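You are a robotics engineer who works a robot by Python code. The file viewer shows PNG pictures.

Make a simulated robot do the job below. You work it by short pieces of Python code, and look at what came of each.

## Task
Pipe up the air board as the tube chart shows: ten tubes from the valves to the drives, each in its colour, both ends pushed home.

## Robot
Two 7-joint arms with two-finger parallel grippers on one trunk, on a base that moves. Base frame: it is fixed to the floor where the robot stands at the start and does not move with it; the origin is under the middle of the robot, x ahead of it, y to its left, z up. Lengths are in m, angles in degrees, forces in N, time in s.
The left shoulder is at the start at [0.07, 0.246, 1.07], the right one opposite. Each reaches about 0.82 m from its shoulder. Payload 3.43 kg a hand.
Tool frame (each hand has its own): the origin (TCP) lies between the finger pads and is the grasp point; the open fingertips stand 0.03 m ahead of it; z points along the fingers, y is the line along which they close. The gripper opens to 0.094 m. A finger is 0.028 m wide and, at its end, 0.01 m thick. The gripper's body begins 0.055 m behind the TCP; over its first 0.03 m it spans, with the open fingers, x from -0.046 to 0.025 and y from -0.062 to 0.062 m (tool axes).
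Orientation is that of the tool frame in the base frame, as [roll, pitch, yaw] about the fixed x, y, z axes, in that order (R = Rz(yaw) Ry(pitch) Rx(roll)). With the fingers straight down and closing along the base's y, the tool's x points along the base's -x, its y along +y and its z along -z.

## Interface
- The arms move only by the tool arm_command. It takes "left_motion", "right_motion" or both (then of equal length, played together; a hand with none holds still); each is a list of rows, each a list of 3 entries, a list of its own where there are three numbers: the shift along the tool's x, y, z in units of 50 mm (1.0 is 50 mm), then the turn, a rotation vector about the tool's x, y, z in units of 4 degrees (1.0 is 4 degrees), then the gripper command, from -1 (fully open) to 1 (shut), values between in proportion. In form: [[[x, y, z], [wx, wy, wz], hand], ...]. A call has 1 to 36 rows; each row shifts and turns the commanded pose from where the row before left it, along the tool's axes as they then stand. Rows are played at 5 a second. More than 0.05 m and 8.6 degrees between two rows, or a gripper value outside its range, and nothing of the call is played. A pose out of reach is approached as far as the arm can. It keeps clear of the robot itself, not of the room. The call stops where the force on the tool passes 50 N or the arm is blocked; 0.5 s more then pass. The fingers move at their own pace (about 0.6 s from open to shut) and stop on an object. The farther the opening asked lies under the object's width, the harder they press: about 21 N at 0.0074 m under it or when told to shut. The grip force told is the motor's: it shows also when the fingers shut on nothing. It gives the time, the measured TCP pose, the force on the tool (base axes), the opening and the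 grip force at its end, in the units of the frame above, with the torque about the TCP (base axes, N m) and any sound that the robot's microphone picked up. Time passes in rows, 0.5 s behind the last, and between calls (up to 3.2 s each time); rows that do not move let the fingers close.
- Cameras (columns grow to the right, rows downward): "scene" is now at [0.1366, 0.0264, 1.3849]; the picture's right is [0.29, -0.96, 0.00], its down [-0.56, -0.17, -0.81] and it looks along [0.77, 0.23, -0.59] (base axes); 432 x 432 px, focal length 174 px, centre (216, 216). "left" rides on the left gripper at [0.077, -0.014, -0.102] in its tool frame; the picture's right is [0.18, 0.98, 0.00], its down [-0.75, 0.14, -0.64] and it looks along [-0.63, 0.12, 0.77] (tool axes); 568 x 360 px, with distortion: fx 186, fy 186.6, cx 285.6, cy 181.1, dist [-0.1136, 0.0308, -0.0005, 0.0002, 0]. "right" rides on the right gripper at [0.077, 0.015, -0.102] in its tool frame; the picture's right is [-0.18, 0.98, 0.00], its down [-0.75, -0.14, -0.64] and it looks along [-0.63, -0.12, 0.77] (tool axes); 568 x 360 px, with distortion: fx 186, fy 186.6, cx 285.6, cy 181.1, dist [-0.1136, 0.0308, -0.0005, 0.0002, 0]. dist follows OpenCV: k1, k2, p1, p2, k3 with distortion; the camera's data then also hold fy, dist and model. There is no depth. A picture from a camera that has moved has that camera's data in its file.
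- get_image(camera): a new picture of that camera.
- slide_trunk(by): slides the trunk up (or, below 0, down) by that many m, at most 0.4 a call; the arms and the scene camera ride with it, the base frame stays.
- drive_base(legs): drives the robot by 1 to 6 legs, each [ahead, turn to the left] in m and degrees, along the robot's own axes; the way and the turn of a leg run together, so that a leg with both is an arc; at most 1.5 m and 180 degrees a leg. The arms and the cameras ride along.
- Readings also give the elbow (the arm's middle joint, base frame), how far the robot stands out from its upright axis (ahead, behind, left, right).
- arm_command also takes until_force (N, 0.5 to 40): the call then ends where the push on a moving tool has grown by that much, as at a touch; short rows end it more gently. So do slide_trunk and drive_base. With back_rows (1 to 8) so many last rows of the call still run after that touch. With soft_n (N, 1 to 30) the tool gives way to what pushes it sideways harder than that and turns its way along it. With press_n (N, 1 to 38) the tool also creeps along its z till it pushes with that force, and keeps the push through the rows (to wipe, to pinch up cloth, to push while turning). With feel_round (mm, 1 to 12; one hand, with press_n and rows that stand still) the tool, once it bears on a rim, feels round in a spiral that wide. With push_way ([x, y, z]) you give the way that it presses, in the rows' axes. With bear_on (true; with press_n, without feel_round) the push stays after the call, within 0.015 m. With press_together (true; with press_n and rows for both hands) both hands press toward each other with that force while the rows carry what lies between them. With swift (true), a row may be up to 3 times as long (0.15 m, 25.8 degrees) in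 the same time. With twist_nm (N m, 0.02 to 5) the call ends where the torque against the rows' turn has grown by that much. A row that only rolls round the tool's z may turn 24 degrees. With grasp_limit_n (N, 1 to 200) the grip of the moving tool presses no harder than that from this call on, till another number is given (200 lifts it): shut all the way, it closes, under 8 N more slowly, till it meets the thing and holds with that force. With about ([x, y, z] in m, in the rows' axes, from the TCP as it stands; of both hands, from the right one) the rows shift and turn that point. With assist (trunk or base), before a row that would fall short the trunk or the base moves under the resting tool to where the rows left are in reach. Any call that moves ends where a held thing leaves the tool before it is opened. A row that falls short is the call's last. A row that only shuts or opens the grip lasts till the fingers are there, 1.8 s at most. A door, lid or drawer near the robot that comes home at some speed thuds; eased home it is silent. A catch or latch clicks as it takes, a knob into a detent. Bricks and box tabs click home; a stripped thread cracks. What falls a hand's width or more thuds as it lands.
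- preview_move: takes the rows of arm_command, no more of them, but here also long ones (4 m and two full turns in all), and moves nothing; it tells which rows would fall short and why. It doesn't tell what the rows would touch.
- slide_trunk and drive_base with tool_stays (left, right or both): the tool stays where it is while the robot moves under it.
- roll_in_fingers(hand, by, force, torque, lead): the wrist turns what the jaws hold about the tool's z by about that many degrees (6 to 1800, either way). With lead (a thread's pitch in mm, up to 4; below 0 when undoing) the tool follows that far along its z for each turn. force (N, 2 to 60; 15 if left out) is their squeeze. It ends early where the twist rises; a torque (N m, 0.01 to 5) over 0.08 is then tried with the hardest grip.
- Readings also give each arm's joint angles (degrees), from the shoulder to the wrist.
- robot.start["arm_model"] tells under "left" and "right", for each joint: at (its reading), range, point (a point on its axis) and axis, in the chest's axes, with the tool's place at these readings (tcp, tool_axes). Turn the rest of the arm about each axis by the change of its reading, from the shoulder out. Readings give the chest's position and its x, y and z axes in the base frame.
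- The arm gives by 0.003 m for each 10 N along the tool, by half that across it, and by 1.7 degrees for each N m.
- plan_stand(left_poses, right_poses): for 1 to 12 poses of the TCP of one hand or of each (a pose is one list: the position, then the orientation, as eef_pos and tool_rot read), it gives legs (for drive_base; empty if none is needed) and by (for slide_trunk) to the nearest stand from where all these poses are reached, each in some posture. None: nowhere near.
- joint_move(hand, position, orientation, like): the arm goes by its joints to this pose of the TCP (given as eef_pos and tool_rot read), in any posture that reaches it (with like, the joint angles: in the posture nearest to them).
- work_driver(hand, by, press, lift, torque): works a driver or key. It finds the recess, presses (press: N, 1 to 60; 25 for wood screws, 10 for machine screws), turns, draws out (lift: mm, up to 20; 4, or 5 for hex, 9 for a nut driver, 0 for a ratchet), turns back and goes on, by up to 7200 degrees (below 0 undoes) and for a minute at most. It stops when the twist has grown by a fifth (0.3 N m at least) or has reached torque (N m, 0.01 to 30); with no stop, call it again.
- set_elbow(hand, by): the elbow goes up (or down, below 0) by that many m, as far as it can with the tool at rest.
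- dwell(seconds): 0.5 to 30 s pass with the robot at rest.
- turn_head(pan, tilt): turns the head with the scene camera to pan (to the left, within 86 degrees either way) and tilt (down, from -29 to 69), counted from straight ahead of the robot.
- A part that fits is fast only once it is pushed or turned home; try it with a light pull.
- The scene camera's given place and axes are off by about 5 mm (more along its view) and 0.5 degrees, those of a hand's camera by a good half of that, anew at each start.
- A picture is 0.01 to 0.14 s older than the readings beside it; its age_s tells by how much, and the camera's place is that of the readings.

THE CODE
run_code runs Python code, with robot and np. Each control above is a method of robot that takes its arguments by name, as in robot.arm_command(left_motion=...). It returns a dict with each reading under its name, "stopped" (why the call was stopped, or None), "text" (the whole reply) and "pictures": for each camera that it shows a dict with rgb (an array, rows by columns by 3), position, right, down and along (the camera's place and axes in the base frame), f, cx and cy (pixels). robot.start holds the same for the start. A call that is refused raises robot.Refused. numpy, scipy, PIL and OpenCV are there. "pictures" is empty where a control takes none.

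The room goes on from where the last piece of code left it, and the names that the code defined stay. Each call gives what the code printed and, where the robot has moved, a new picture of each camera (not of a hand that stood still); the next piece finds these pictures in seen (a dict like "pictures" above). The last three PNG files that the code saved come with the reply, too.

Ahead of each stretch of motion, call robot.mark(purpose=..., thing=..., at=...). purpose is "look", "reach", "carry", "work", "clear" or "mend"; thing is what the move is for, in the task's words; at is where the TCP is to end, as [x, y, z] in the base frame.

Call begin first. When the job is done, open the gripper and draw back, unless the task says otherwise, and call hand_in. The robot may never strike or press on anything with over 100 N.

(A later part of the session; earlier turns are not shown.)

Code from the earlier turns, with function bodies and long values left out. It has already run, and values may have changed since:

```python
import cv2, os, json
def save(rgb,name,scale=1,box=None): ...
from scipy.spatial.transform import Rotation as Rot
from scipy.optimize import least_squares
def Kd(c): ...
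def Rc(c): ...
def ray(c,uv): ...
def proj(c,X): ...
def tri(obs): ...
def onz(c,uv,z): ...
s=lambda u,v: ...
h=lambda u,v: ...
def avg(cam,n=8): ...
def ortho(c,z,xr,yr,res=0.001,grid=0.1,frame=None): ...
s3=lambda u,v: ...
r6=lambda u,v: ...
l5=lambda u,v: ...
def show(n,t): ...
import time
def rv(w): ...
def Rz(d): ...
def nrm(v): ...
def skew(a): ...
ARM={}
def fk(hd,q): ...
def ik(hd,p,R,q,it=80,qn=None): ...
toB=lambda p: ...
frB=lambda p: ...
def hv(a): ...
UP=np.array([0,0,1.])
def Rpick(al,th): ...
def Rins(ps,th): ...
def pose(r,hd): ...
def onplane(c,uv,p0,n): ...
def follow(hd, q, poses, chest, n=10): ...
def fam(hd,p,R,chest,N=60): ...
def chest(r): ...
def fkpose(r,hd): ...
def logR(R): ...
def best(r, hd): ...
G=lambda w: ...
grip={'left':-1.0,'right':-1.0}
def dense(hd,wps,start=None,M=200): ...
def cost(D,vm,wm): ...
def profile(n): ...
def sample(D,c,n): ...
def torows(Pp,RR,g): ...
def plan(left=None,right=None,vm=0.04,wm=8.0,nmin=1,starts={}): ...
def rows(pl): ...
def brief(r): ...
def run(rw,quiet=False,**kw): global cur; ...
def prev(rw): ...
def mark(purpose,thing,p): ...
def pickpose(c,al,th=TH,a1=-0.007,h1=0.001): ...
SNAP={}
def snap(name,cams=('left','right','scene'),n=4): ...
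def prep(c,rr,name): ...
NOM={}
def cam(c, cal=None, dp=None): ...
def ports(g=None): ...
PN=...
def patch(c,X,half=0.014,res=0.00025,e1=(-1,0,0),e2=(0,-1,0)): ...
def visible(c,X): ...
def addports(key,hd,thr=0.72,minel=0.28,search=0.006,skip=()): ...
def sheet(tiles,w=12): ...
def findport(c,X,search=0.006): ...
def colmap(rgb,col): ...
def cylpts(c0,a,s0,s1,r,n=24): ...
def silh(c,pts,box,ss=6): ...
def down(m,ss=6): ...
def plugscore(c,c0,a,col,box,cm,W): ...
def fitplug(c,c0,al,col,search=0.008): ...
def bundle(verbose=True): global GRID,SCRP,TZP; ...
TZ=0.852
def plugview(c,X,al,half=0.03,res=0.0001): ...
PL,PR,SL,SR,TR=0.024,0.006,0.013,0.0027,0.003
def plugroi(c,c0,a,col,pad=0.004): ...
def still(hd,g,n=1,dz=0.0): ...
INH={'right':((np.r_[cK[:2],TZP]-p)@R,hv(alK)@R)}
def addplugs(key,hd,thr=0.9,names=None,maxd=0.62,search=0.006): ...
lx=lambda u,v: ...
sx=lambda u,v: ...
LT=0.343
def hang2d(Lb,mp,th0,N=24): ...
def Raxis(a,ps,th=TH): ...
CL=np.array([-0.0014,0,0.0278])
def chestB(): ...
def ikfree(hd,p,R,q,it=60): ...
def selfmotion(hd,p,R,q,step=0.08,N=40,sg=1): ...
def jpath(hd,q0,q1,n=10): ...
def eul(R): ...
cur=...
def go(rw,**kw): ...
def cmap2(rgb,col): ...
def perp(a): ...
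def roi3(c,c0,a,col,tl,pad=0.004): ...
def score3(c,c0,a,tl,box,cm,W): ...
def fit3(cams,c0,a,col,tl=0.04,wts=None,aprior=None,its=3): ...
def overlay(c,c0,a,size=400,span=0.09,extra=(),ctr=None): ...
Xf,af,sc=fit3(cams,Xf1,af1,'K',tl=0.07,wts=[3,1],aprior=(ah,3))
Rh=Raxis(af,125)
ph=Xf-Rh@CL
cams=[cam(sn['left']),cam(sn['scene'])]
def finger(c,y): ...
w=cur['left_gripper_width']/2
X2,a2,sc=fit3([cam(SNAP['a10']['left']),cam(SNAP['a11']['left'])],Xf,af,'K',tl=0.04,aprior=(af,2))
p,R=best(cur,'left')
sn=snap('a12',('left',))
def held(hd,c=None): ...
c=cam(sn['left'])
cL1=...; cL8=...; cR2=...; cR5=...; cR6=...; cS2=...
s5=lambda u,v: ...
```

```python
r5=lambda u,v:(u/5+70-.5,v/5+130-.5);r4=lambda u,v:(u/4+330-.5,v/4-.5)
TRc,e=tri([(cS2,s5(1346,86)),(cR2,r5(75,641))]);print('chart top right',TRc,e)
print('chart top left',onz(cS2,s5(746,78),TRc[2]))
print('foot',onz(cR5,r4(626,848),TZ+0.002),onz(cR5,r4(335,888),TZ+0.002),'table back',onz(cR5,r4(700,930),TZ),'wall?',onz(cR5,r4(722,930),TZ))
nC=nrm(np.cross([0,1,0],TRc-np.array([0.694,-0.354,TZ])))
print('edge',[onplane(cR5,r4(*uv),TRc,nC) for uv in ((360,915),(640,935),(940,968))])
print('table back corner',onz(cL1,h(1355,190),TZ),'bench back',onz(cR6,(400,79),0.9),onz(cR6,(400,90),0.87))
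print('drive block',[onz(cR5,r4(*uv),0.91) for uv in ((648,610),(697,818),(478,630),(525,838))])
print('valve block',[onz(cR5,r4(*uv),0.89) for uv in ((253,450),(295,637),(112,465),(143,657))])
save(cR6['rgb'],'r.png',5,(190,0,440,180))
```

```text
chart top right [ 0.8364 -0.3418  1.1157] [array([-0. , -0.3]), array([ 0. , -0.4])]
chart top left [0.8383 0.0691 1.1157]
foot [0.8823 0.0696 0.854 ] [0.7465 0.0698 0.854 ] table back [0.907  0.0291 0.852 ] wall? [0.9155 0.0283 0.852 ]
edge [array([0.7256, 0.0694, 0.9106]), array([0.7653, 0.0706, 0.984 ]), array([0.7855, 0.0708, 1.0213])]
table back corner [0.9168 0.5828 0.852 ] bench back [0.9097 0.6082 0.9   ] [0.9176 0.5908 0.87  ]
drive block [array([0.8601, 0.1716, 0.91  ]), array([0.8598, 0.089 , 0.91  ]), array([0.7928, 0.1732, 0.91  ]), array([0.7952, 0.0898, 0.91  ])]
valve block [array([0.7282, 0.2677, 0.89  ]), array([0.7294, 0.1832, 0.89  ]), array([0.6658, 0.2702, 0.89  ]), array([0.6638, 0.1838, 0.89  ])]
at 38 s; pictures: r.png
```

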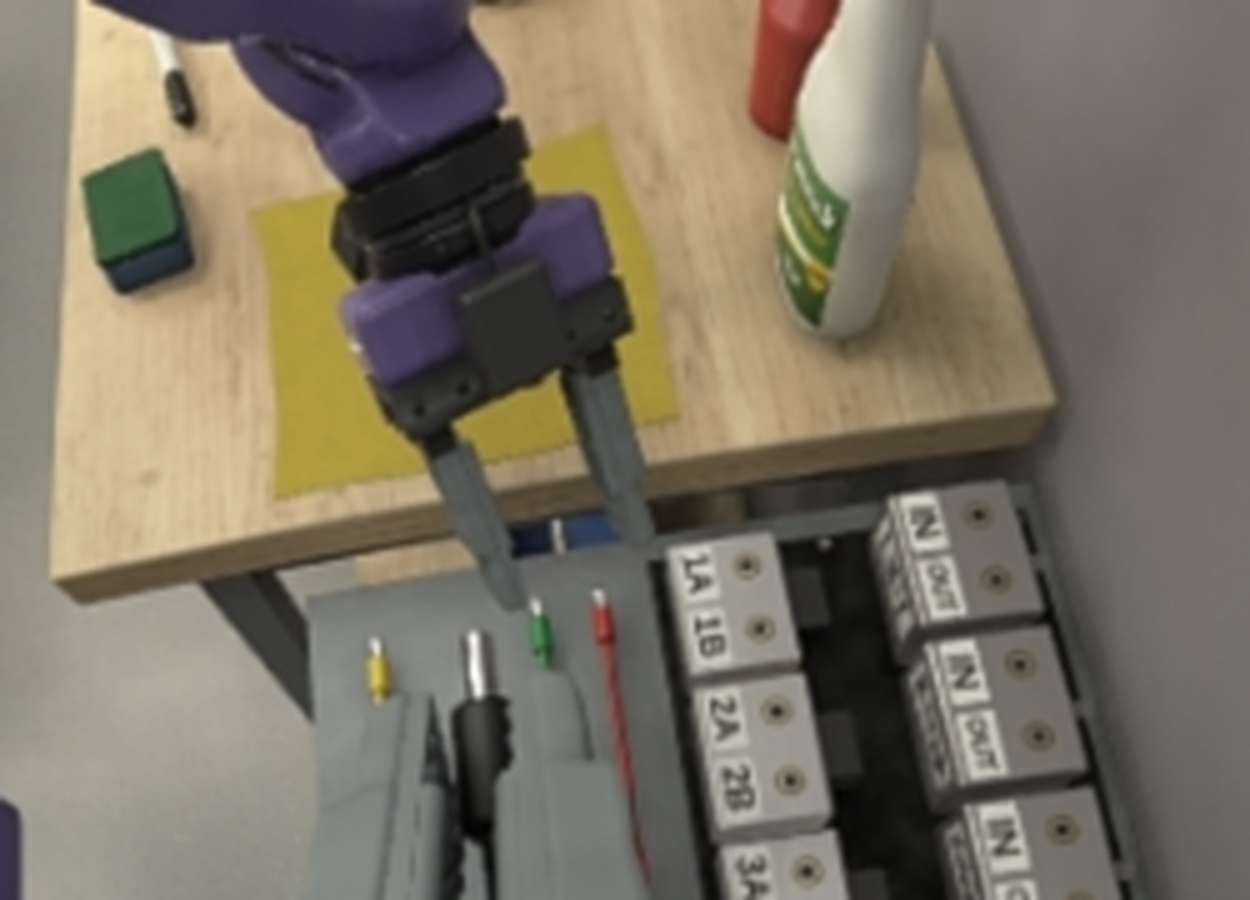

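```python
def boxpts(x,y,z,st=0.016):
    g=[np.linspace(a,b,max(2,int(np.ceil((b-a)/st))+1)) for a,b in (x,y,z)]
    Q=np.array(np.meshgrid(*g,indexing='ij')).reshape(3,-1).T
    on=np.zeros(len(Q),bool)
    for k,(a,b) in enumerate((x,y,z)): on|=np.isclose(Q[:,k],a)|np.isclose(Q[:,k],b)
    return Q[on]
_HM={}
def handmodel(hd,w):
    key=(hd,round(w,3))
    if key not in _HM:
        P_=[];L_=[]
        def add(pts,r,l): P_.append(np.c_[pts,np.full(len(pts),r)]);L_.extend([l]*len(pts))
        for sg in (1,-1):
            add(boxpts((-0.011,0.011),(w/2+0.003,w/2+0.007),(0.0,0.026),0.012)*[1,sg,1],0.003,'tip')
            add(boxpts((-0.011,0.011),(w/2+0.003,w/2+0.016),(-0.055,0.0),0.014)*[1,sg,1],0.003,'finger')
        add(boxpts((-0.040,0.019),(-0.050,0.050),(-0.105,-0.061)),0.006,'body')
        add(np.array([[0,0,-0.115],[0,0,-0.135]]),0.046,'flange')
        cy=NOM[hd][0][1];add(np.array([[0.085,cy,-0.112]]),0.030,'camera');add(np.linspace([0.04,0,-0.135],[0.085,cy,-0.12],4),0.012,'camera')
        add(np.array([[0,0,-0.19]]),0.06,'wrist')
        _HM[key]=(np.vstack(P_),np.array(L_))
    return _HM[key]
def armpts(hd,p,R,q,w):
    M,L_=handmodel(hd,w);P_=[np.c_[p+M[:,:3]@R.T,M[:,3]]];L_=list(L_)
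    if q is not None:
        c,Rch=chestB();_,_,pts,axs=fk(hd,q);pts=c+pts@Rch.T;axs=axs@Rch.T;wc=p-0.19*R[:,2]
        a6=axs[5]*np.sign(axs[5]@(-R[:,2]))
        for pp,r,l in (([wc+0.04*a6],0.058,'wrist'),(np.linspace(pts[3],wc+0.04*a6,10),0.048,'forearm'),([pts[3]],0.068,'elbow'),(np.linspace(pts[1],pts[3],6),0.055,'upper')):
            pp=np.array(pp);P_.append(np.c_[pp,np.full(len(pp),r)]);L_+=[l]*len(pp)
    return np.vstack(P_),np.array(L_)
def dbox(X,lo,hi):
    d=np.maximum(np.array(lo)-X,X-np.array(hi));return np.linalg.norm(np.maximum(d,0),axis=1)+np.minimum(d.max(1),0)
_e=nrm([0.144,0,0.264]);_Rch=np.c_[_e,[0,1,0],np.cross(_e,[0,1,0])]
def envd(X):
    return {'table':dbox(X,(0.428,-0.365,0.8),(0.91,0.583,TZ)),'valves':dbox(X,(0.664,0.088,0.85),(0.731,0.552,0.89)),'drives':dbox(X,(0.792,0.088,0.85),(0.861,0.552,0.91)),
     'wall':0.912-X[:,0],'rwall':X[:,1]+0.375,'bench':dbox(X,(0.26,0.603,0.86),(0.91,2,0.9)),'bottle':dbox(X,(0.775,0.68,0.9),(0.845,0.80,1.16)),
     'chart':dbox((X-[0.693,0,TZ])@_Rch,(0,-0.355,-0.003),(0.301,0.071,0.003)),'head':dbox(X,(0.1,0.12,1.33),(0.36,0.36,1.55)),'chest':dbox(X,(0.05,0.06,0.98),(0.34,0.42,1.25))}
def expm(w):
    return Rot.from_rotvec(w).as_matrix()
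NS=18
def rodframe(R,ah_,end):
    # material frame with z along the tube from the right hand's plug to the left hand's plug
    t=-(R@ah_) if end==0 else R@ah_
    y=R[:,1];y=nrm(y-t*(y@t));return np.c_[np.cross(y,t),y,t]
def rodsolve(F,x0,x1,F0,F1,Lb=0.125,gj=0.8,its=60):
    ds=LT/NS;k=np.array([1,1,gj])*Lb**3/ds;wt=np.r_[2,np.ones(NS-1),2];kp=3e3
    def en(F):
        A=np.concatenate([F0[None],F,F1[None]]);kap=Rot.from_matrix(np.einsum('nji,njk->nik',A[:-1],A[1:])).as_rotvec()
        t=F[:,:,2];X=x0+np.r_[np.zeros((1,3)),np.cumsum(t,0)*ds];e=X[-1]-x1
        return 0.5*np.sum(wt[:,None]*k*kap**2)+ds*np.sum((X[1:,2]+X[:-1,2])/2)+0.5*kp*e@e,A,kap,t,X,e
    E,A,kap,t,X,e=en(F);lam=1e-3
    for it in range(its):
        M=np.einsum('nij,nj->ni',A[:-1],wt[:,None]*k*kap)
        Mid=np.einsum('nij,njk->nik',A[:-1],expm(kap/2));M=np.einsum('nij,nj->ni',Mid,wt[:,None]*k*kap)
        g=M[:-1]-M[1:]+np.cross(t,UP)*(ds*ds*(NS-0.5-np.arange(NS)))[:,None]+kp*ds*np.cross(t,e)
        J=np.hstack([-skew(ti)*ds for ti in t]);Lp=np.diag(wt[:-1]+wt[1:])-np.eye(NS,k=1)-np.eye(NS,k=-1)
        H=np.kron(Lp,np.eye(3))*k[0]+kp*J.T@J
        for tr in range(8):
            d=-np.linalg.solve(H+lam*np.eye(3*NS),g.ravel()).reshape(NS,3);F2=expm(d)@F
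            for _ in range(2):
                t2=F2[:,:,2];e2=x0+t2.sum(0)*ds-x1;J2=np.hstack([-skew(ti)*ds for ti in t2]);tgt=e+J@d.ravel()
                F2=expm((J2.T@np.linalg.solve(J2@J2.T+1e-6*np.eye(3),tgt-e2)).reshape(NS,3))@F2
            o=en(F2)
            if o[0]<E: lam=max(lam/3,1e-5);break
            lam*=5
        else: break
        dE=E-o[0];F=F2;E,A,kap,t,X,e=o
        if dE<2e-8: break
    return F,X,np.degrees(kap[:,2].sum()),np.linalg.norm(kap[:,:2],axis=1).max()/ds,np.linalg.norm(e)
def ends(pr,Rr,pl_,Rl):
    x0=pr+Rr@(INH['right'][0]-INH['right'][1]*PL/2);x1=pl_+Rl@(INH['left'][0]-INH['left'][1]*PL/2)
    return x0,x1,rodframe(Rr,INH['right'][1],0),rodframe(Rl,INH['left'][1],1)
def rodinit(pr,Rr,pl_,Rl):
    x0,x1,F0,F1=ends(pr,Rr,pl_,Rl);ax=np.cross(F0[:,2],F1[:,2]);w=nrm(ax)*np.arccos(F0[:,2]@F1[:,2])
    off=F1.T@(expm(w)@F0);F=np.array([expm(w*(1-(1-(i+.5)/NS)**2.5))@F0 for i in range(NS)])
    return dict(F=rodsolve(F,x0,x1,F0,F1@off)[0],off=off)
ARCH={}
def check(pl,rod=None,every=1,verbose=True,free=('tip',),q0=None,starts={}):
    c,Rch=chestB();n=len(next(iter(pl.values()))[0]);q=dict(q0) if q0 else {hd:np.radians(cur[hd+'_joint angles']) for hd in ARM};F=rod['F'] if rod else None;X=None
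    for i in range(n):
        S={};ps={};err=0
        for hd in ARM:
            if hd in pl: p,R,w=pl[hd][0][i],pl[hd][1][i],max(0.012,(1-pl[hd][2][i])*0.047)
            else: p,R=starts.get(hd) or best(cur,hd);w=cur[hd+'_gripper_width']
            q[hd],e=ik(hd,(p-c)@Rch,Rch.T@R,q[hd]);err=max(err,e);S[hd]=armpts(hd,p,R,q[hd],w);ps[hd]=(p,R)
        A,la=S['left'];B_,lb=S['right'];D=np.linalg.norm(A[:,None,:3]-B_[None,:,:3],axis=2)-A[:,None,3]-B_[None,:,3];a,b=np.unravel_index(D.argmin(),D.shape)
        msg='%2d L-R %3.0f %s/%s'%(i,D.min()*1e3,la[a],lb[b])
        for hd in pl:
            A,la=S[hd];bst=(9,)
            for k,d in envd(A[:,:3]).items():
                d=d-A[:,3]+np.where(np.isin(la,free)&(k in('table','valves','drives')),1,0)+np.where((la=='upper')&(k=='chest'),1,0)
                if d.min()<bst[0]: bst=(d.min(),la[d.argmin()],k)
            msg+=' | %s %3.0f %s/%s'%(hd[0],bst[0]*1e3,*bst[1:])
            if ARCH:
                bst=(9,)
                for k,Y in ARCH.items():
                    D=np.linalg.norm(A[:,None,:3]-Y[None],axis=2).min(1)-A[:,3]-0.003
                    if D.min()<bst[0]: bst=(D.min(),la[D.argmin()],k)
                msg+=' ; %3.0f %s/%s'%(bst[0]*1e3,*bst[1:])
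        if rod:
            x0,x1,F0,F1=ends(*ps['right'],*ps['left']);F,X,tw,km,e=rodsolve(F,x0,x1,F0,F1@rod['off'])
            msg+=' | d %3.0f tw %4.0f rmin %3.0f'%(np.linalg.norm(x1-x0)*1e3,tw,1e3/km)+(' TAUT' if e>0.002 else '')
            for hd in ARM:
                A,la=S[hd];m=~np.isin(la,('tip','finger'));D=np.linalg.norm(A[m][:,None,:3]-X[None],axis=2).min(1)-A[m][:,3]-0.003;msg+=' %s%3.0f %s'%(hd[0],D.min()*1e3,la[m][D.argmin()][:4])
        if err>0.002: msg+=' IK %.3f'%err
        if verbose and (i%every==0 or i==n-1): print(msg)
    return q,(dict(F=F,off=rod['off'],X=X) if rod else None)
def plugpose(hd,c,ps,a=(0,0,-1)):
    # TCP pose that puts the held plug's middle at c, its axis along a, the hand leaning toward azimuth ps
    ai=INH[hd][1];R=Raxis(a,ps,np.degrees(np.arctan2(ai[0],ai[2])));return np.array(c)-R@INH[hd][0],R
HOV=PL/2+SL+0.007
ROD=rodinit(*best(cur,'right'),*best(cur,'left'))
PT=ports();print(PT[[6,19]])
Lp=plugpose('left',PT[19]+UP*HOV,115);Rp=plugpose('right',PT[6]+UP*(HOV+0.005),200)
wl=[(*plugpose('left',(0.68,0.15,0.975),122),None),(*plugpose('left',(0.80,0.125,0.97),117),None),(*Lp,None)]
wr=[(np.array([0.57,0.16,1.22]),Rins(120,-20),None),(np.array([0.61,0.10,1.12]),Rins(170,15),None),(*plugpose('right',(0.675,0.17,0.99),200),None),(*Rp,None)]
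pl=plan(left=wl,right=wr,vm=0.03,wm=7)
t0=time.time();q_,rod_=check(pl,ROD,2);print(time.time()-t0,{k:np.degrees(v).round() for k,v in q_.items()});print(rod_['X'][::2].round(3))
```

```text
[[0.7108 0.247  0.8901]
 [0.8398 0.1099 0.91  ]]
 0 L-R 100 wrist/tip | l  85 finger/table | r 131 elbow/rwall | d 330 tw   -0 rmin  46 l  8 body r 57 body
 2 L-R  74 wrist/tip | l  85 finger/valves | r 126 elbow/rwall | d 300 tw    8 rmin  65 l 20 body r 49 body
 4 L-R  56 wrist/tip | l  85 finger/valves | r 125 elbow/rwall | d 266 tw   24 rmin  75 l 31 body r 45 body
 6 L-R  41 wrist/tip | l  89 finger/valves | r 130 elbow/rwall | d 239 tw   48 rmin  69 l 37 body r 44 body
 8 L-R  38 wrist/tip | l  95 finger/valves | r 132 elbow/rwall | d 221 tw   72 rmin  65 l 39 body r 43 body
10 L-R  50 wrist/tip | l  96 tip/chart | r 126 elbow/rwall | d 208 tw   90 rmin  64 l 39 body r 42 body
12 L-R  54 body/tip | l  81 tip/chart | r 121 elbow/rwall | d 198 tw  107 rmin  63 l 39 body r 40 body
14 L-R  50 wrist/body | l  66 tip/chart | r 116 elbow/rwall | d 186 tw  118 rmin  63 l 36 body r 38 body
16 L-R  43 wrist/body | l  54 tip/chart | r 112 elbow/rwall | d 174 tw  119 rmin  62 l 31 body r 35 body
18 L-R  27 wrist/body | l  46 tip/chart | r 104 elbow/rwall | d 155 tw   99 rmin  60 l 26 body r 31 body
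20 L-R  29 wrist/body | l  44 tip/chart | r 112 elbow/rwall | d 141 tw   63 rmin  59 l 19 body r 25 body
22 L-R  49 wrist/body | l  46 finger/chart | r 100 finger/valves | d 148 tw   27 rmin  63 l  7 body r 21 body
24 L-R  38 wrist/wrist | l  35 body/chart | r  66 finger/valves | d 172 tw   -2 rmin  74 l-11 flan r 21 body
26 L-R  18 forearm/wrist | l  29 body/wall | r  50 finger/valves | d 189 tw  -14 rmin  84 l-22 flan r 22 body
0.4759082794189453 {'left': array([ 94.,  -3.,  75.,  48., -49., -56.,  -7.]), 'right': array([ 111.,   26.,   62.,  115.,   45.,   65., -115.])}
[[0.711 0.247 0.939]
 [0.713 0.245 0.977]
 [0.72  0.236 1.013]
 [0.736 0.22  1.044]
 [0.758 0.196 1.063]
 [0.784 0.169 1.067]
 [0.809 0.143 1.054]
 [0.827 0.124 1.027]
 [0.837 0.113 0.992]
 [0.84  0.11  0.954]]
at 38 s; pictures: none, as the robot has not moved
```

```python
Rw=plugpose('right',(0.675,0.155,0.955),205)
wl=[(*plugpose('left',(0.68,0.16,0.965),122),None),(*plugpose('left',(0.80,0.13,0.965),117),None),(*Lp,None)]
wr=[(np.array([0.57,0.15,1.23]),Rins(115,-25),None),(np.array([0.585,0.075,1.13]),Rins(165,10),None),(*plugpose('right',(0.64,0.105,1.01),200),None),(*Rw,None)]
pl=plan(left=wl,right=wr,vm=0.03,wm=7)
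q_,rod_=check(pl,ROD,2);print({k:np.degrees(v).round() for k,v in q_.items()})
rw=rows(pl);r=prev(rw)
```

```text
0 L-R 100 wrist/tip | l  85 finger/table | r 131 elbow/rwall | d 330 tw   -0 rmin  46 l  8 body r 57 body
 2 L-R  78 wrist/tip | l  83 finger/valves | r 121 elbow/rwall | d 300 tw    9 rmin  62 l 21 body r 50 body
 4 L-R  71 wrist/tip | l  80 finger/valves | r 115 elbow/rwall | d 268 tw   29 rmin  65 l 32 body r 48 body
 6 L-R  64 wrist/tip | l  82 finger/valves | r 118 elbow/rwall | d 247 tw   57 rmin  62 l 37 body r 49 body
 8 L-R  71 wrist/tip | l  87 finger/valves | r 112 elbow/rwall | d 234 tw   82 rmin  62 l 39 body r 48 body
10 L-R  88 body/tip | l  89 finger/valves | r 105 elbow/rwall | d 228 tw  107 rmin  62 l 38 body r 47 body
12 L-R  94 body/tip | l  83 tip/chart | r  98 elbow/rwall | d 223 tw  129 rmin  66 l 37 body r 44 body
14 L-R  90 wrist/body | l  69 tip/chart | r  94 elbow/rwall | d 217 tw  141 rmin  72 l 32 body r 41 body
16 L-R  81 wrist/body | l  58 tip/chart | r  84 elbow/rwall | d 208 tw  137 rmin  76 l 26 body r 39 body
18 L-R  76 wrist/body | l  51 tip/chart | r  71 elbow/rwall | d 198 tw  122 rmin  77 l 21 body r 38 body
20 L-R  85 wrist/body | l  51 tip/chart | r  62 elbow/rwall | d 188 tw  102 rmin  77 l 16 body r 37 body
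22 L-R  92 wrist/body | l  45 body/chart | r  69 elbow/rwall | d 177 tw   76 rmin  75 l 11 body r 33 body
24 L-R  85 body/tip | l  31 body/chart | r  84 finger/valves | d 171 tw   48 rmin  74 l  5 body r 27 body
25 L-R  84 body/tip | l  29 body/wall | r  78 finger/valves | d 171 tw   43 rmin  74 l  2 body r 26 body
{'left': array([ 94.,  -3.,  75.,  48., -48., -56.,  -8.]), 'right': array([ 118.,   50.,   59.,  132.,   46.,   63., -129.])}
25 rows; every row is in reach
at 38 s; pictures: scene
```

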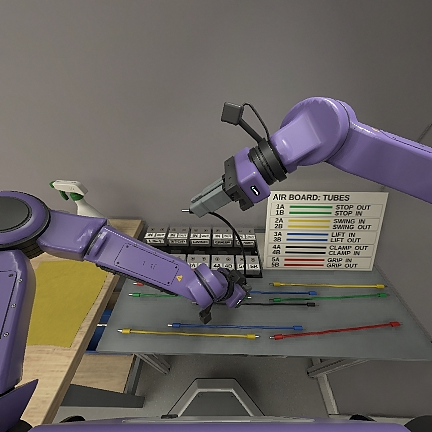

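```python
mark("carry","black tube to CLAMP OUT",Lp[0])
r=run(rw);ROD=rod_
sn=snap('a13')
cams=[cam(sn[k]) for k in ('left','right')]
def ring(X,r=0.0035): t=np.linspace(0,2*np.pi,24);return X+r*np.c_[np.cos(t),np.sin(t),0*t]
hl=held('left');print(hl)
save(sheet([overlay(c,*hl,600,0.09,[ring(PT[19]),ring(PT[19],0.0087)]) for c in cams],2),'p.png')
save(sn['scene']['rgb'],'s.png',4,(100,140,400,340))
```

```text
stopped: None | t 43.5
  left [0.8326 0.1247 0.9638] z [ 0.24 -0.52 -0.82] F [ 0.5  0.2 -0.3] w 0.011 20.8 q [ 95  -4  73  47 -47 -56  -8] elb [0.54 0.45 1.16]
  right [0.6581 0.1466 0.9772] z [ 0.52  0.24 -0.82] F [ 0.8 -0.5  0. ] w 0.0114 21.2 q [ 119   50   58  132   47   62 -129] elb [ 0.46 -0.2   1.24]
  >> left joints allow a turn about the tool's z of: [170.0, -200.0]
  >> right joints allow a turn about the tool's z of: [360.0, -230.0]
(array([0.8397, 0.1095, 0.9409]), array([ 0.0001, -0.0024, -1.    ]))
at 43 s; pictures: scene, right, left, p.png, s.png
```

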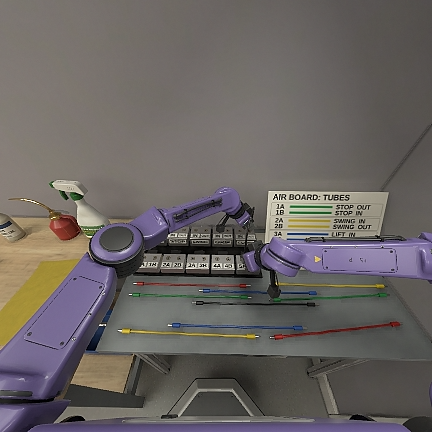

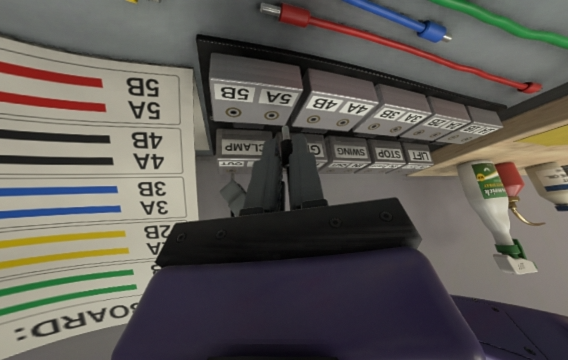

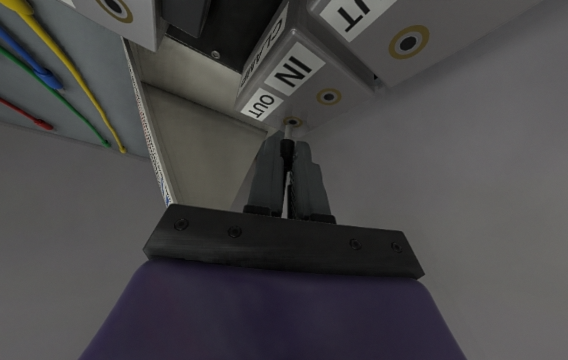

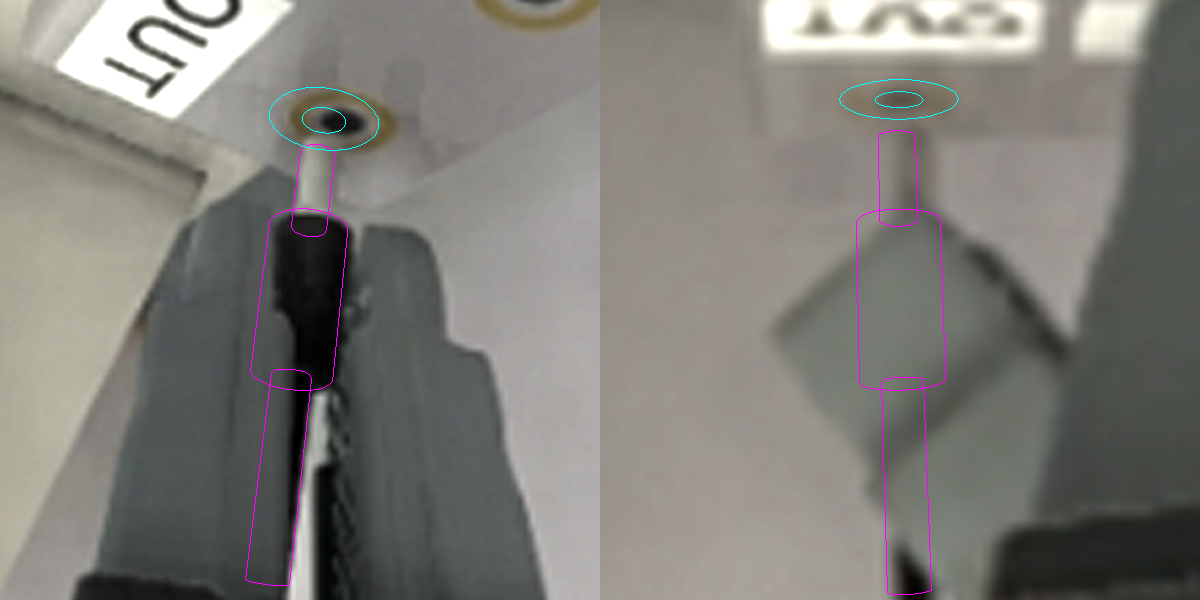

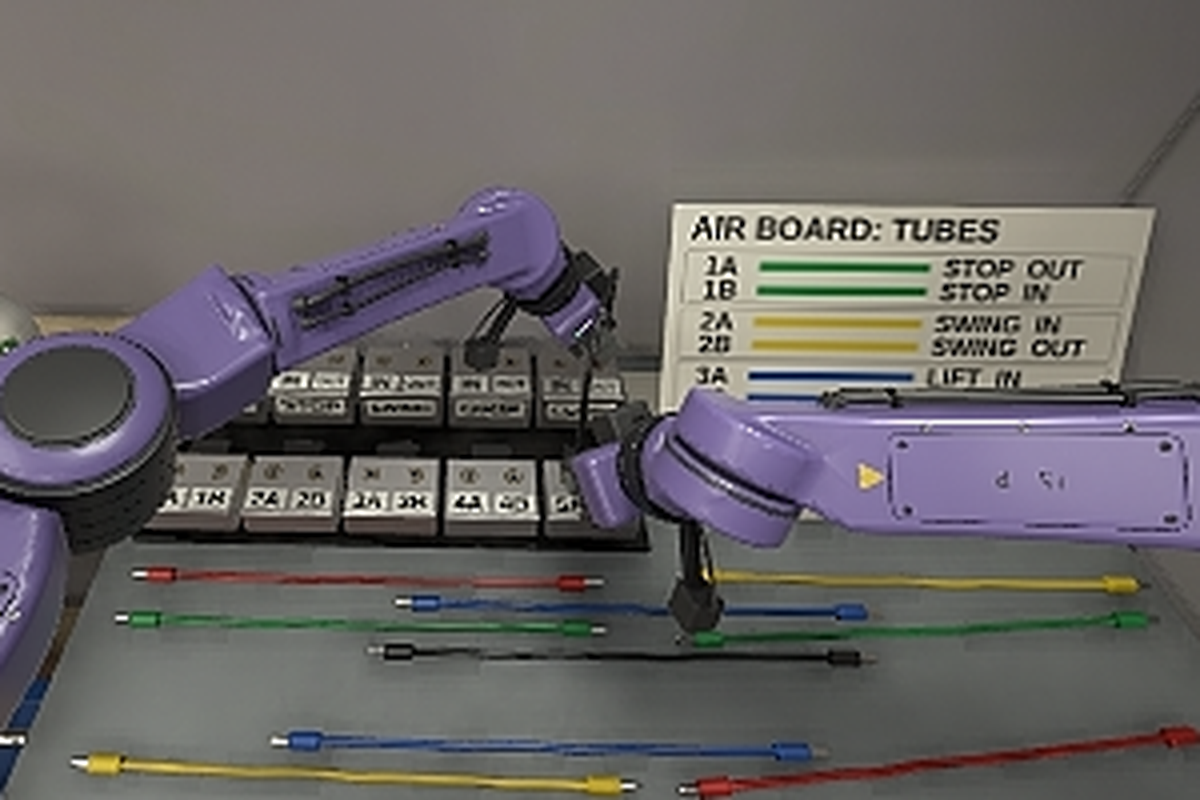

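```python
USED=set()
def localize(sc,thr=0.8,minel=0.2,search=0.006,skip=(),verbose=True,maxd=0.4):
    sc['dp']=np.zeros(6);c=cam(sc);ob=[];PT=ports()
    for i,X in enumerate(PT):
        d=c['position']-X
        if i in skip or i in USED or not visible(c,X) or d[2]/np.linalg.norm(d)<minel or np.linalg.norm(d)>maxd: continue
        Y,s_=findport(c,X,search)
        if s_>thr and np.abs(Y-X).max()<search-1e-4: ob.append((i,proj(c,Y),s_))
    if not ob: print('no ports');return c
    ids=[o[0] for o in ob];uv=np.array([o[1] for o in ob])
    f=lambda d:np.r_[(proj(cam(sc,None,d),PT[ids])-uv).ravel()/0.2,d[:3]/0.002,d[3:]/np.radians(0.25)]
    o=least_squares(f,np.zeros(6),x_scale=1e-3,loss='soft_l1');sc['dp']=o.x;sc['ob']=ob
    if verbose: print(sc['name'],'dp',(o.x[:3]*1e3).round(1),np.degrees(o.x[3:]).round(2),[(PN[i],round(float(s_),2),round(float(np.linalg.norm(e)*0.2),1)) for (i,_,s_),e in zip(ob,o.fun[:-6].reshape(-1,2))])
    return cam(sc)
cams=[localize(sn['left']),localize(sn['right'])]
hl=held('left',cams[0]);print(hl,hl[0]+hl[1]*(PL/2+SL)-PT[19])
save(sheet([overlay(c,*hl,600,0.09,[ring(PT[19]),ring(PT[19],0.0087)]) for c in cams],2),'p.png')
```

```text
left dp [-2.1 -2.1 -0.5] [-0.    0.02  0.  ] [('GRIP OUT', 0.96, 0.0), ('CLAMP IN', 0.97, 0.0), ('CLAMP OUT', 0.86, 0.0)]
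right dp [-2.6 -0.4 -0.1] [ 0.04 -0.24  0.01] [('2A', 0.97, 0.1), ('2B', 0.97, 0.1), ('3A', 0.97, 0.0), ('3B', 0.97, 0.0), ('4A', 0.97, 0.1), ('4B', 0.97, 0.0), ('5A', 0.96, 0.0), ('5B', 0.96, 0.1), ('SWING IN', 0.92, 0.5), ('SWING OUT', 0.96, 0.1), ('CLAMP OUT', 0.9, 0.2)]
(array([0.8376, 0.1073, 0.9404]), array([-0.0003, -0.0024, -1.    ])) [-0.0022 -0.0026  0.0054]
at 43 s; pictures: p.png
```

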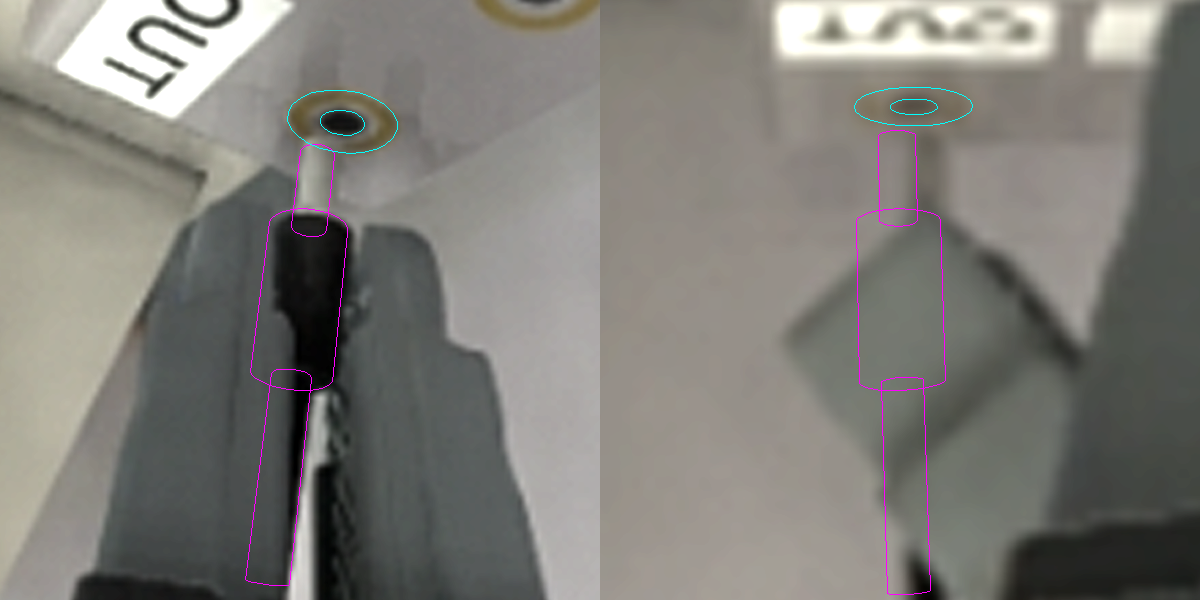

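```python
def stretch(im,lo=1,hi=99):
    f=im.astype(np.float32);g=f.mean(-1);a,b=np.percentile(g,[lo,hi]);return np.clip((f-a)/(b-a)*255,0,255).astype(np.uint8)
def zoom(c,X,size=600,span=0.05,lines=(),lo=1,hi=99):
    uv=proj(c,X);hw=span/2/np.linalg.norm(X-c['position'])*c['f'];k=size/(2*hw)
    M=np.array([[k,0,size/2-k*uv[0]],[0,k,size/2-k*uv[1]]]);im=stretch(cv2.warpAffine(np.ascontiguousarray(c['rgb']),M,(size,size),flags=cv2.INTER_CUBIC),lo,hi)
    for pts,colr in lines: cv2.polylines(im,[np.round((np.atleast_2d(proj(c,pts))-uv)*k+size/2).astype(np.int32)],False,colr,1)
    return im
sn['right']['rgb']=avg('right',16)['rgb'];cr=cam(sn['right']);cl=cams[0]
tip=hl[0]+hl[1]*(PL/2+SL)
ln=[(finger(cl,y),(0,255,255)) for y in (-0.0055,-0.0155)]+[(np.array([tip,hl[0]-0.06*hl[1]]),(255,0,255)),(ring(PT[19]),(255,255,0))]
save(np.hstack([zoom(cr,hl[0],700,0.09),zoom(cr,hl[0],700,0.09,ln)]),'p.png')
```

```text
at 43 s; pictures: p.png
```

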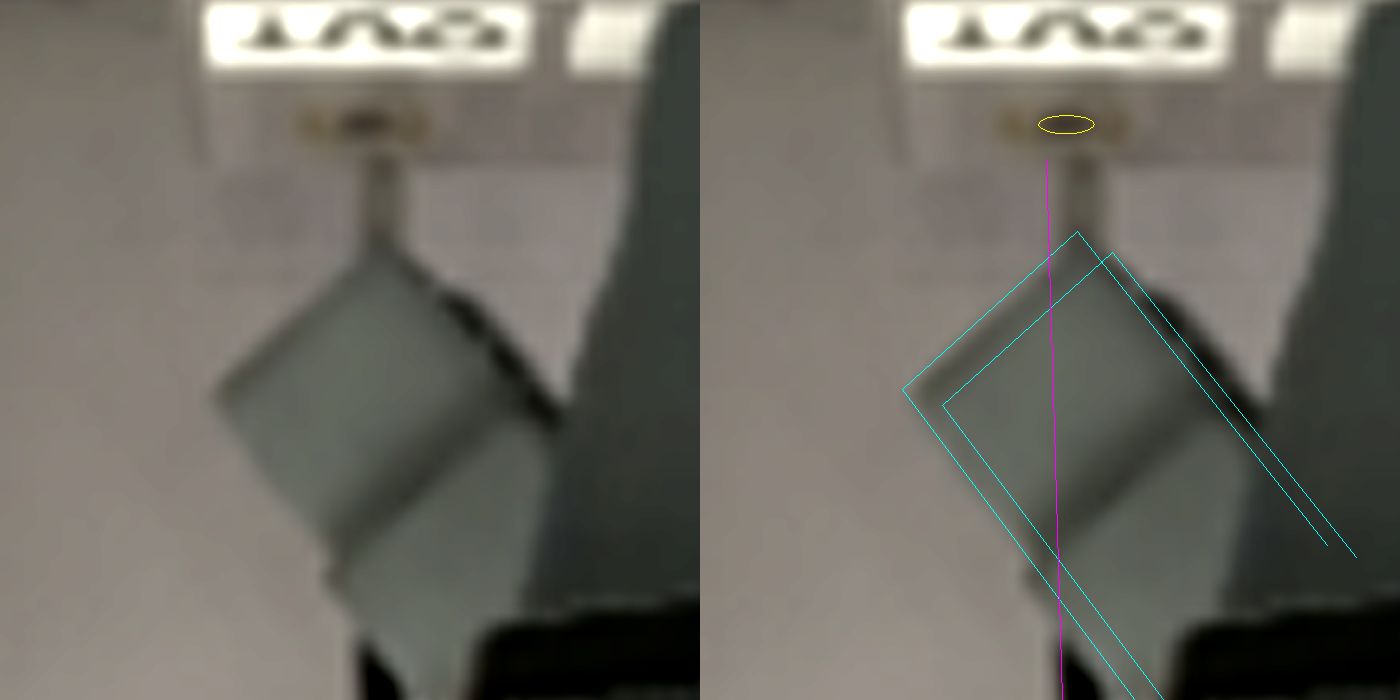

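```python
def unzoom(c,X,size,span,xy):
    uv=proj(c,X);hw=span/2/np.linalg.norm(X-c['position'])*c['f'];k=size/(2*hw);return uv+(np.array(xy,float)-size/2)/k
T1,e=tri([(cr,unzoom(cr,hl[0],700,0.09,(382,157))),(cl,unzoom(cl,hl[0],600,0.09,(321,146)))]);print(T1-PT[19],e,'in tool',(T1-cl['tcp'])@cl['Rt'],(tip-cl['tcp'])@cl['Rt'])
sn['left']['rgb']=avg('left',12)['rgb'];cl=cam(sn['left'])
ln=[(np.array([T1-UP*0.006,T1,T1+UP*0.037]),(255,0,255)),(ring(T1,0.0027),(255,0,255)),(ring(T1+UP*0.013,0.006),(255,0,255)),(ring(PT[19]),(255,255,0))]
save(np.hstack([zoom(cl,T1,600,0.05),zoom(cl,T1,600,0.05,ln)]),'p.png')
```

```text
[-0.0043  0.0017  0.0064] [array([-0.1,  0.3]), array([ 0.1, -0.6])] in tool [ 0.0172 -0.0001  0.0454] [ 0.0139 -0.      0.0489]
at 43 s; pictures: p.png
```

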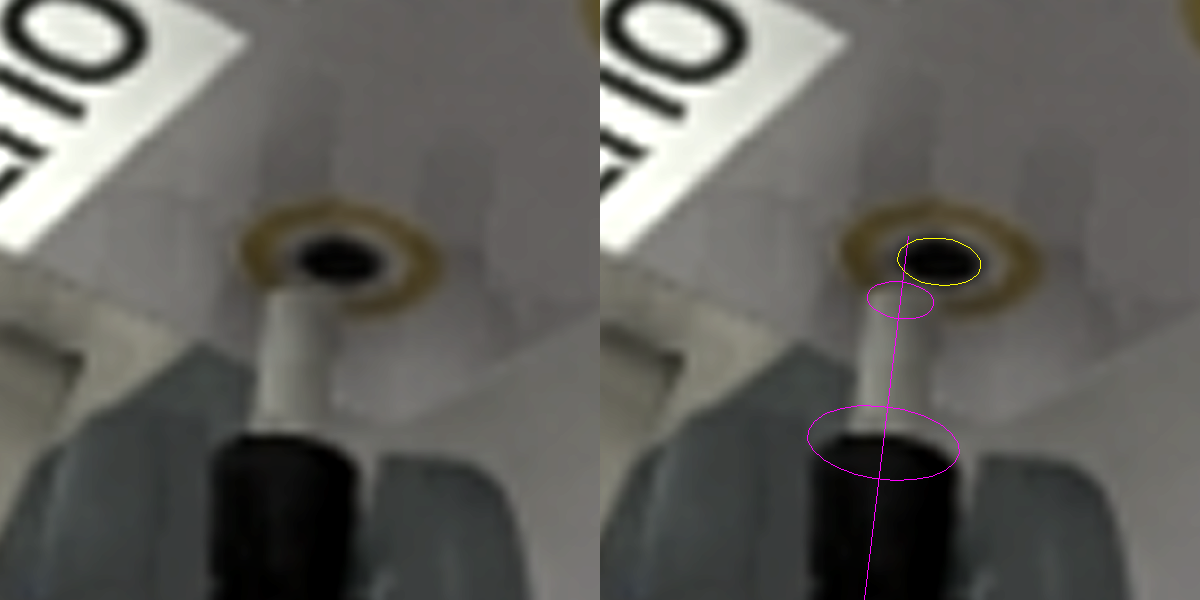

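```python
SL=0.015;SR=0.003;HOV=PL/2+SL+0.006
INH['left']=(np.array([0.0016,0,0.0233]),INH['left'][1])
def relrows(hd,steps,g=None):
    p,R=best(cur,hd);return {hd+'_motion':[[[float(x) for x in np.array(d)@R/0.05],[0,0,0],grip[hd] if g is None else g] for d in steps]}
p0,_=best(cur,'left');d=PT[19]-T1
mark("work","black tube into CLAMP OUT",p0+d-UP*0.015)
r=run(relrows('left',[[d[0]*0.7,d[1]*0.7,-0.001],[d[0]*0.3,d[1]*0.3,-0.002]]+[[0,0,-0.003]]*7),until_force=5)
print('moved',best(cur,'left')[0]-p0)
sn=snap('a14',('left','right'))
cl,cr=cam(sn['left']),cam(sn['right'])
save(np.hstack([zoom(cl,PT[19]+UP*0.01,600,0.07),zoom(cr,PT[19]+UP*0.01,600,0.07)]),'p.png')
```

```text
stopped: stopped in row 7 (left hand): the force on the tool changed by as much as was asked; the commanded pose now lies on the row's line, as far along as the tool got | t 45.5
  left [0.8357 0.122  0.9508] z [ 0.25 -0.53 -0.81] F [ 0.3 -1.6 -3.1] w 0.011 21.0 q [ 93  -5  73  45 -46 -54 -10] elb [0.54 0.44 1.16]
  right [0.6575 0.1463 0.9774] z [ 0.52  0.24 -0.82] F [ 0.   0.2 -1.1] w 0.0114 21.3 q [ 119   50   58  132   47   62 -129] elb [ 0.46 -0.2   1.24]
  >> left joints allow a turn about the tool's z of: [170.0, -200.0]
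  >> stopped in row 7 (left hand): the force on the tool changed by as much as was asked; the commanded pose now lies on the row's line, as far along as the tool got
moved [ 0.0032 -0.0028 -0.0131]
at 45 s; pictures: scene, left, p.png
```

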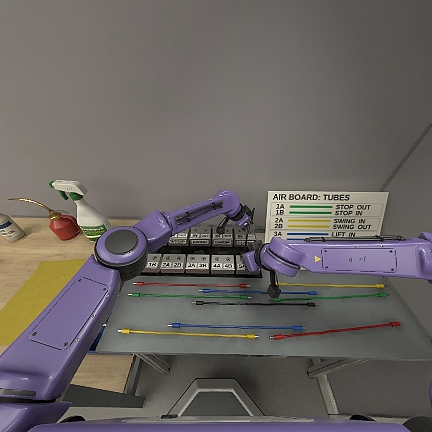

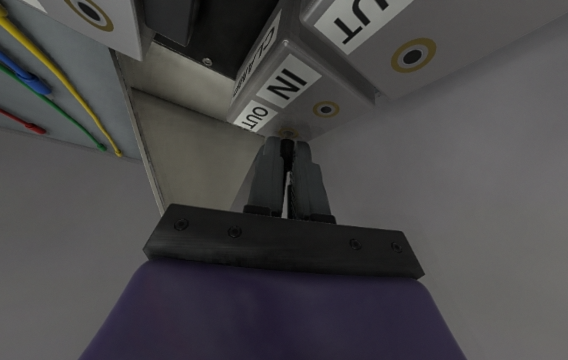

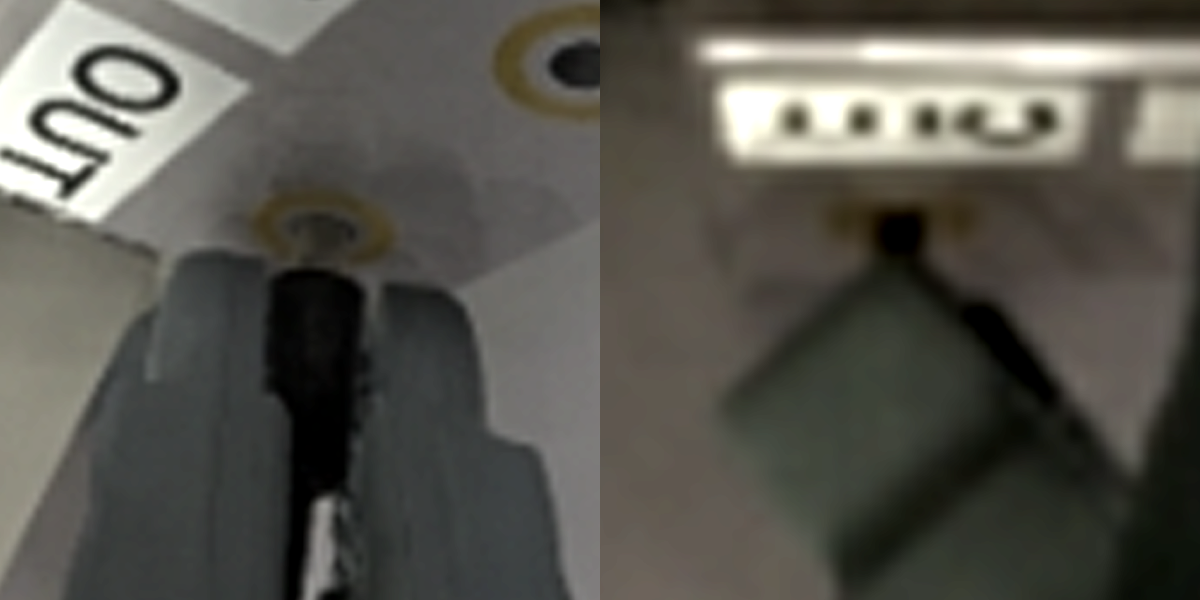

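```python
p1,_=best(cur,'left')
mark("work","black tube into CLAMP OUT",p1-UP*0.009)
r=run(relrows('left',[[0,0,-0.002]]*8),until_force=22)
print('moved',best(cur,'left')[0]-p1,best(cur,'left')[0]-p0)
sn=snap('a15',('left','right'))
cl,cr=cam(sn['left']),cam(sn['right'])
save(np.hstack([zoom(cl,PT[19]+UP*0.01,600,0.07),zoom(cr,PT[19]+UP*0.01,600,0.07)]),'p.png')
```

```text
stopped: None | t 47.5
  left [0.8354 0.1228 0.9436] z [ 0.25 -0.53 -0.81] F [ 1.3 -2.6 10.4] w 0.011 21.3 q [ 92  -5  72  44 -46 -54 -12] elb [0.54 0.44 1.15]
  right [0.6561 0.1467 0.9777] z [ 0.52  0.24 -0.82] F [0.9 1.  0.6] w 0.0114 20.7 q [ 118   50   58  132   47   62 -129] elb [ 0.46 -0.2   1.24]
  >> left joints allow a turn about the tool's z of: [160.0, -200.0]
  >> heard: snap
moved [-0.0003  0.0008 -0.0072] [ 0.0028 -0.0019 -0.0202]
at 48 s; pictures: scene, left, p.png
```

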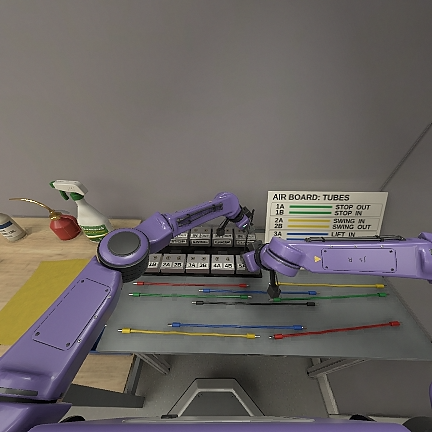

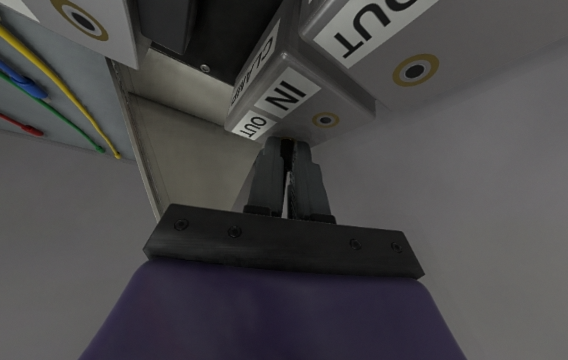

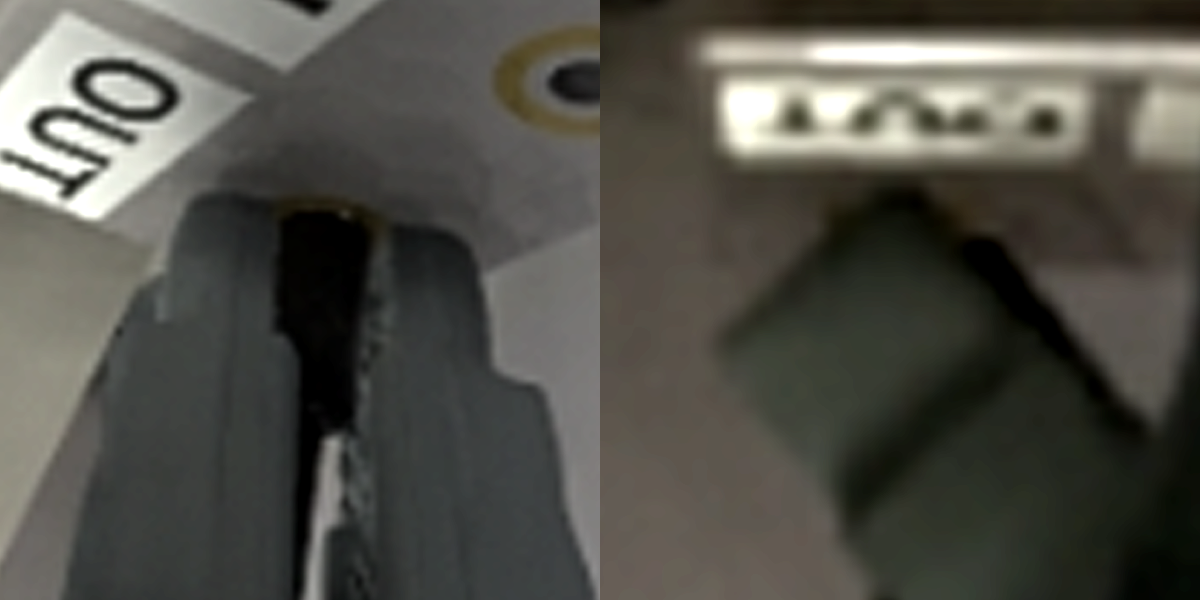

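```python
p2,_=best(cur,'left')
mark("work","black tube in CLAMP OUT (light pull)",p2)
r=run(relrows('left',[[0,0,0.003]]*4+[[0,0,0.0015]]*2+[[0,0,0]]*2))
print('moved',best(cur,'left')[0]-p2)
sn=snap('a16',('left','right'))
cl,cr=cam(sn['left']),cam(sn['right'])
save(np.hstack([zoom(cl,PT[19]+UP*0.01,600,0.07),zoom(cr,PT[19]+UP*0.01,600,0.07)]),'p.png')
```

```text
stopped: None | t 49.2
  left [0.8359 0.1221 0.9514] z [ 0.24 -0.52 -0.82] F [ 0.9 -1.1 -2.2] w 0.011 21.0 q [ 93  -6  72  44 -45 -55 -11] elb [0.54 0.44 1.16]
  right [0.6575 0.1465 0.9776] z [ 0.52  0.24 -0.82] F [0.2 0.9 0.2] w 0.0114 21.3 q [ 119   50   58  132   47   62 -129] elb [ 0.46 -0.2   1.23]
  >> left joints allow a turn about the tool's z of: [170.0, -200.0]
moved [ 0.0005 -0.0007  0.0078]
at 49 s; pictures: scene, left, p.png
```

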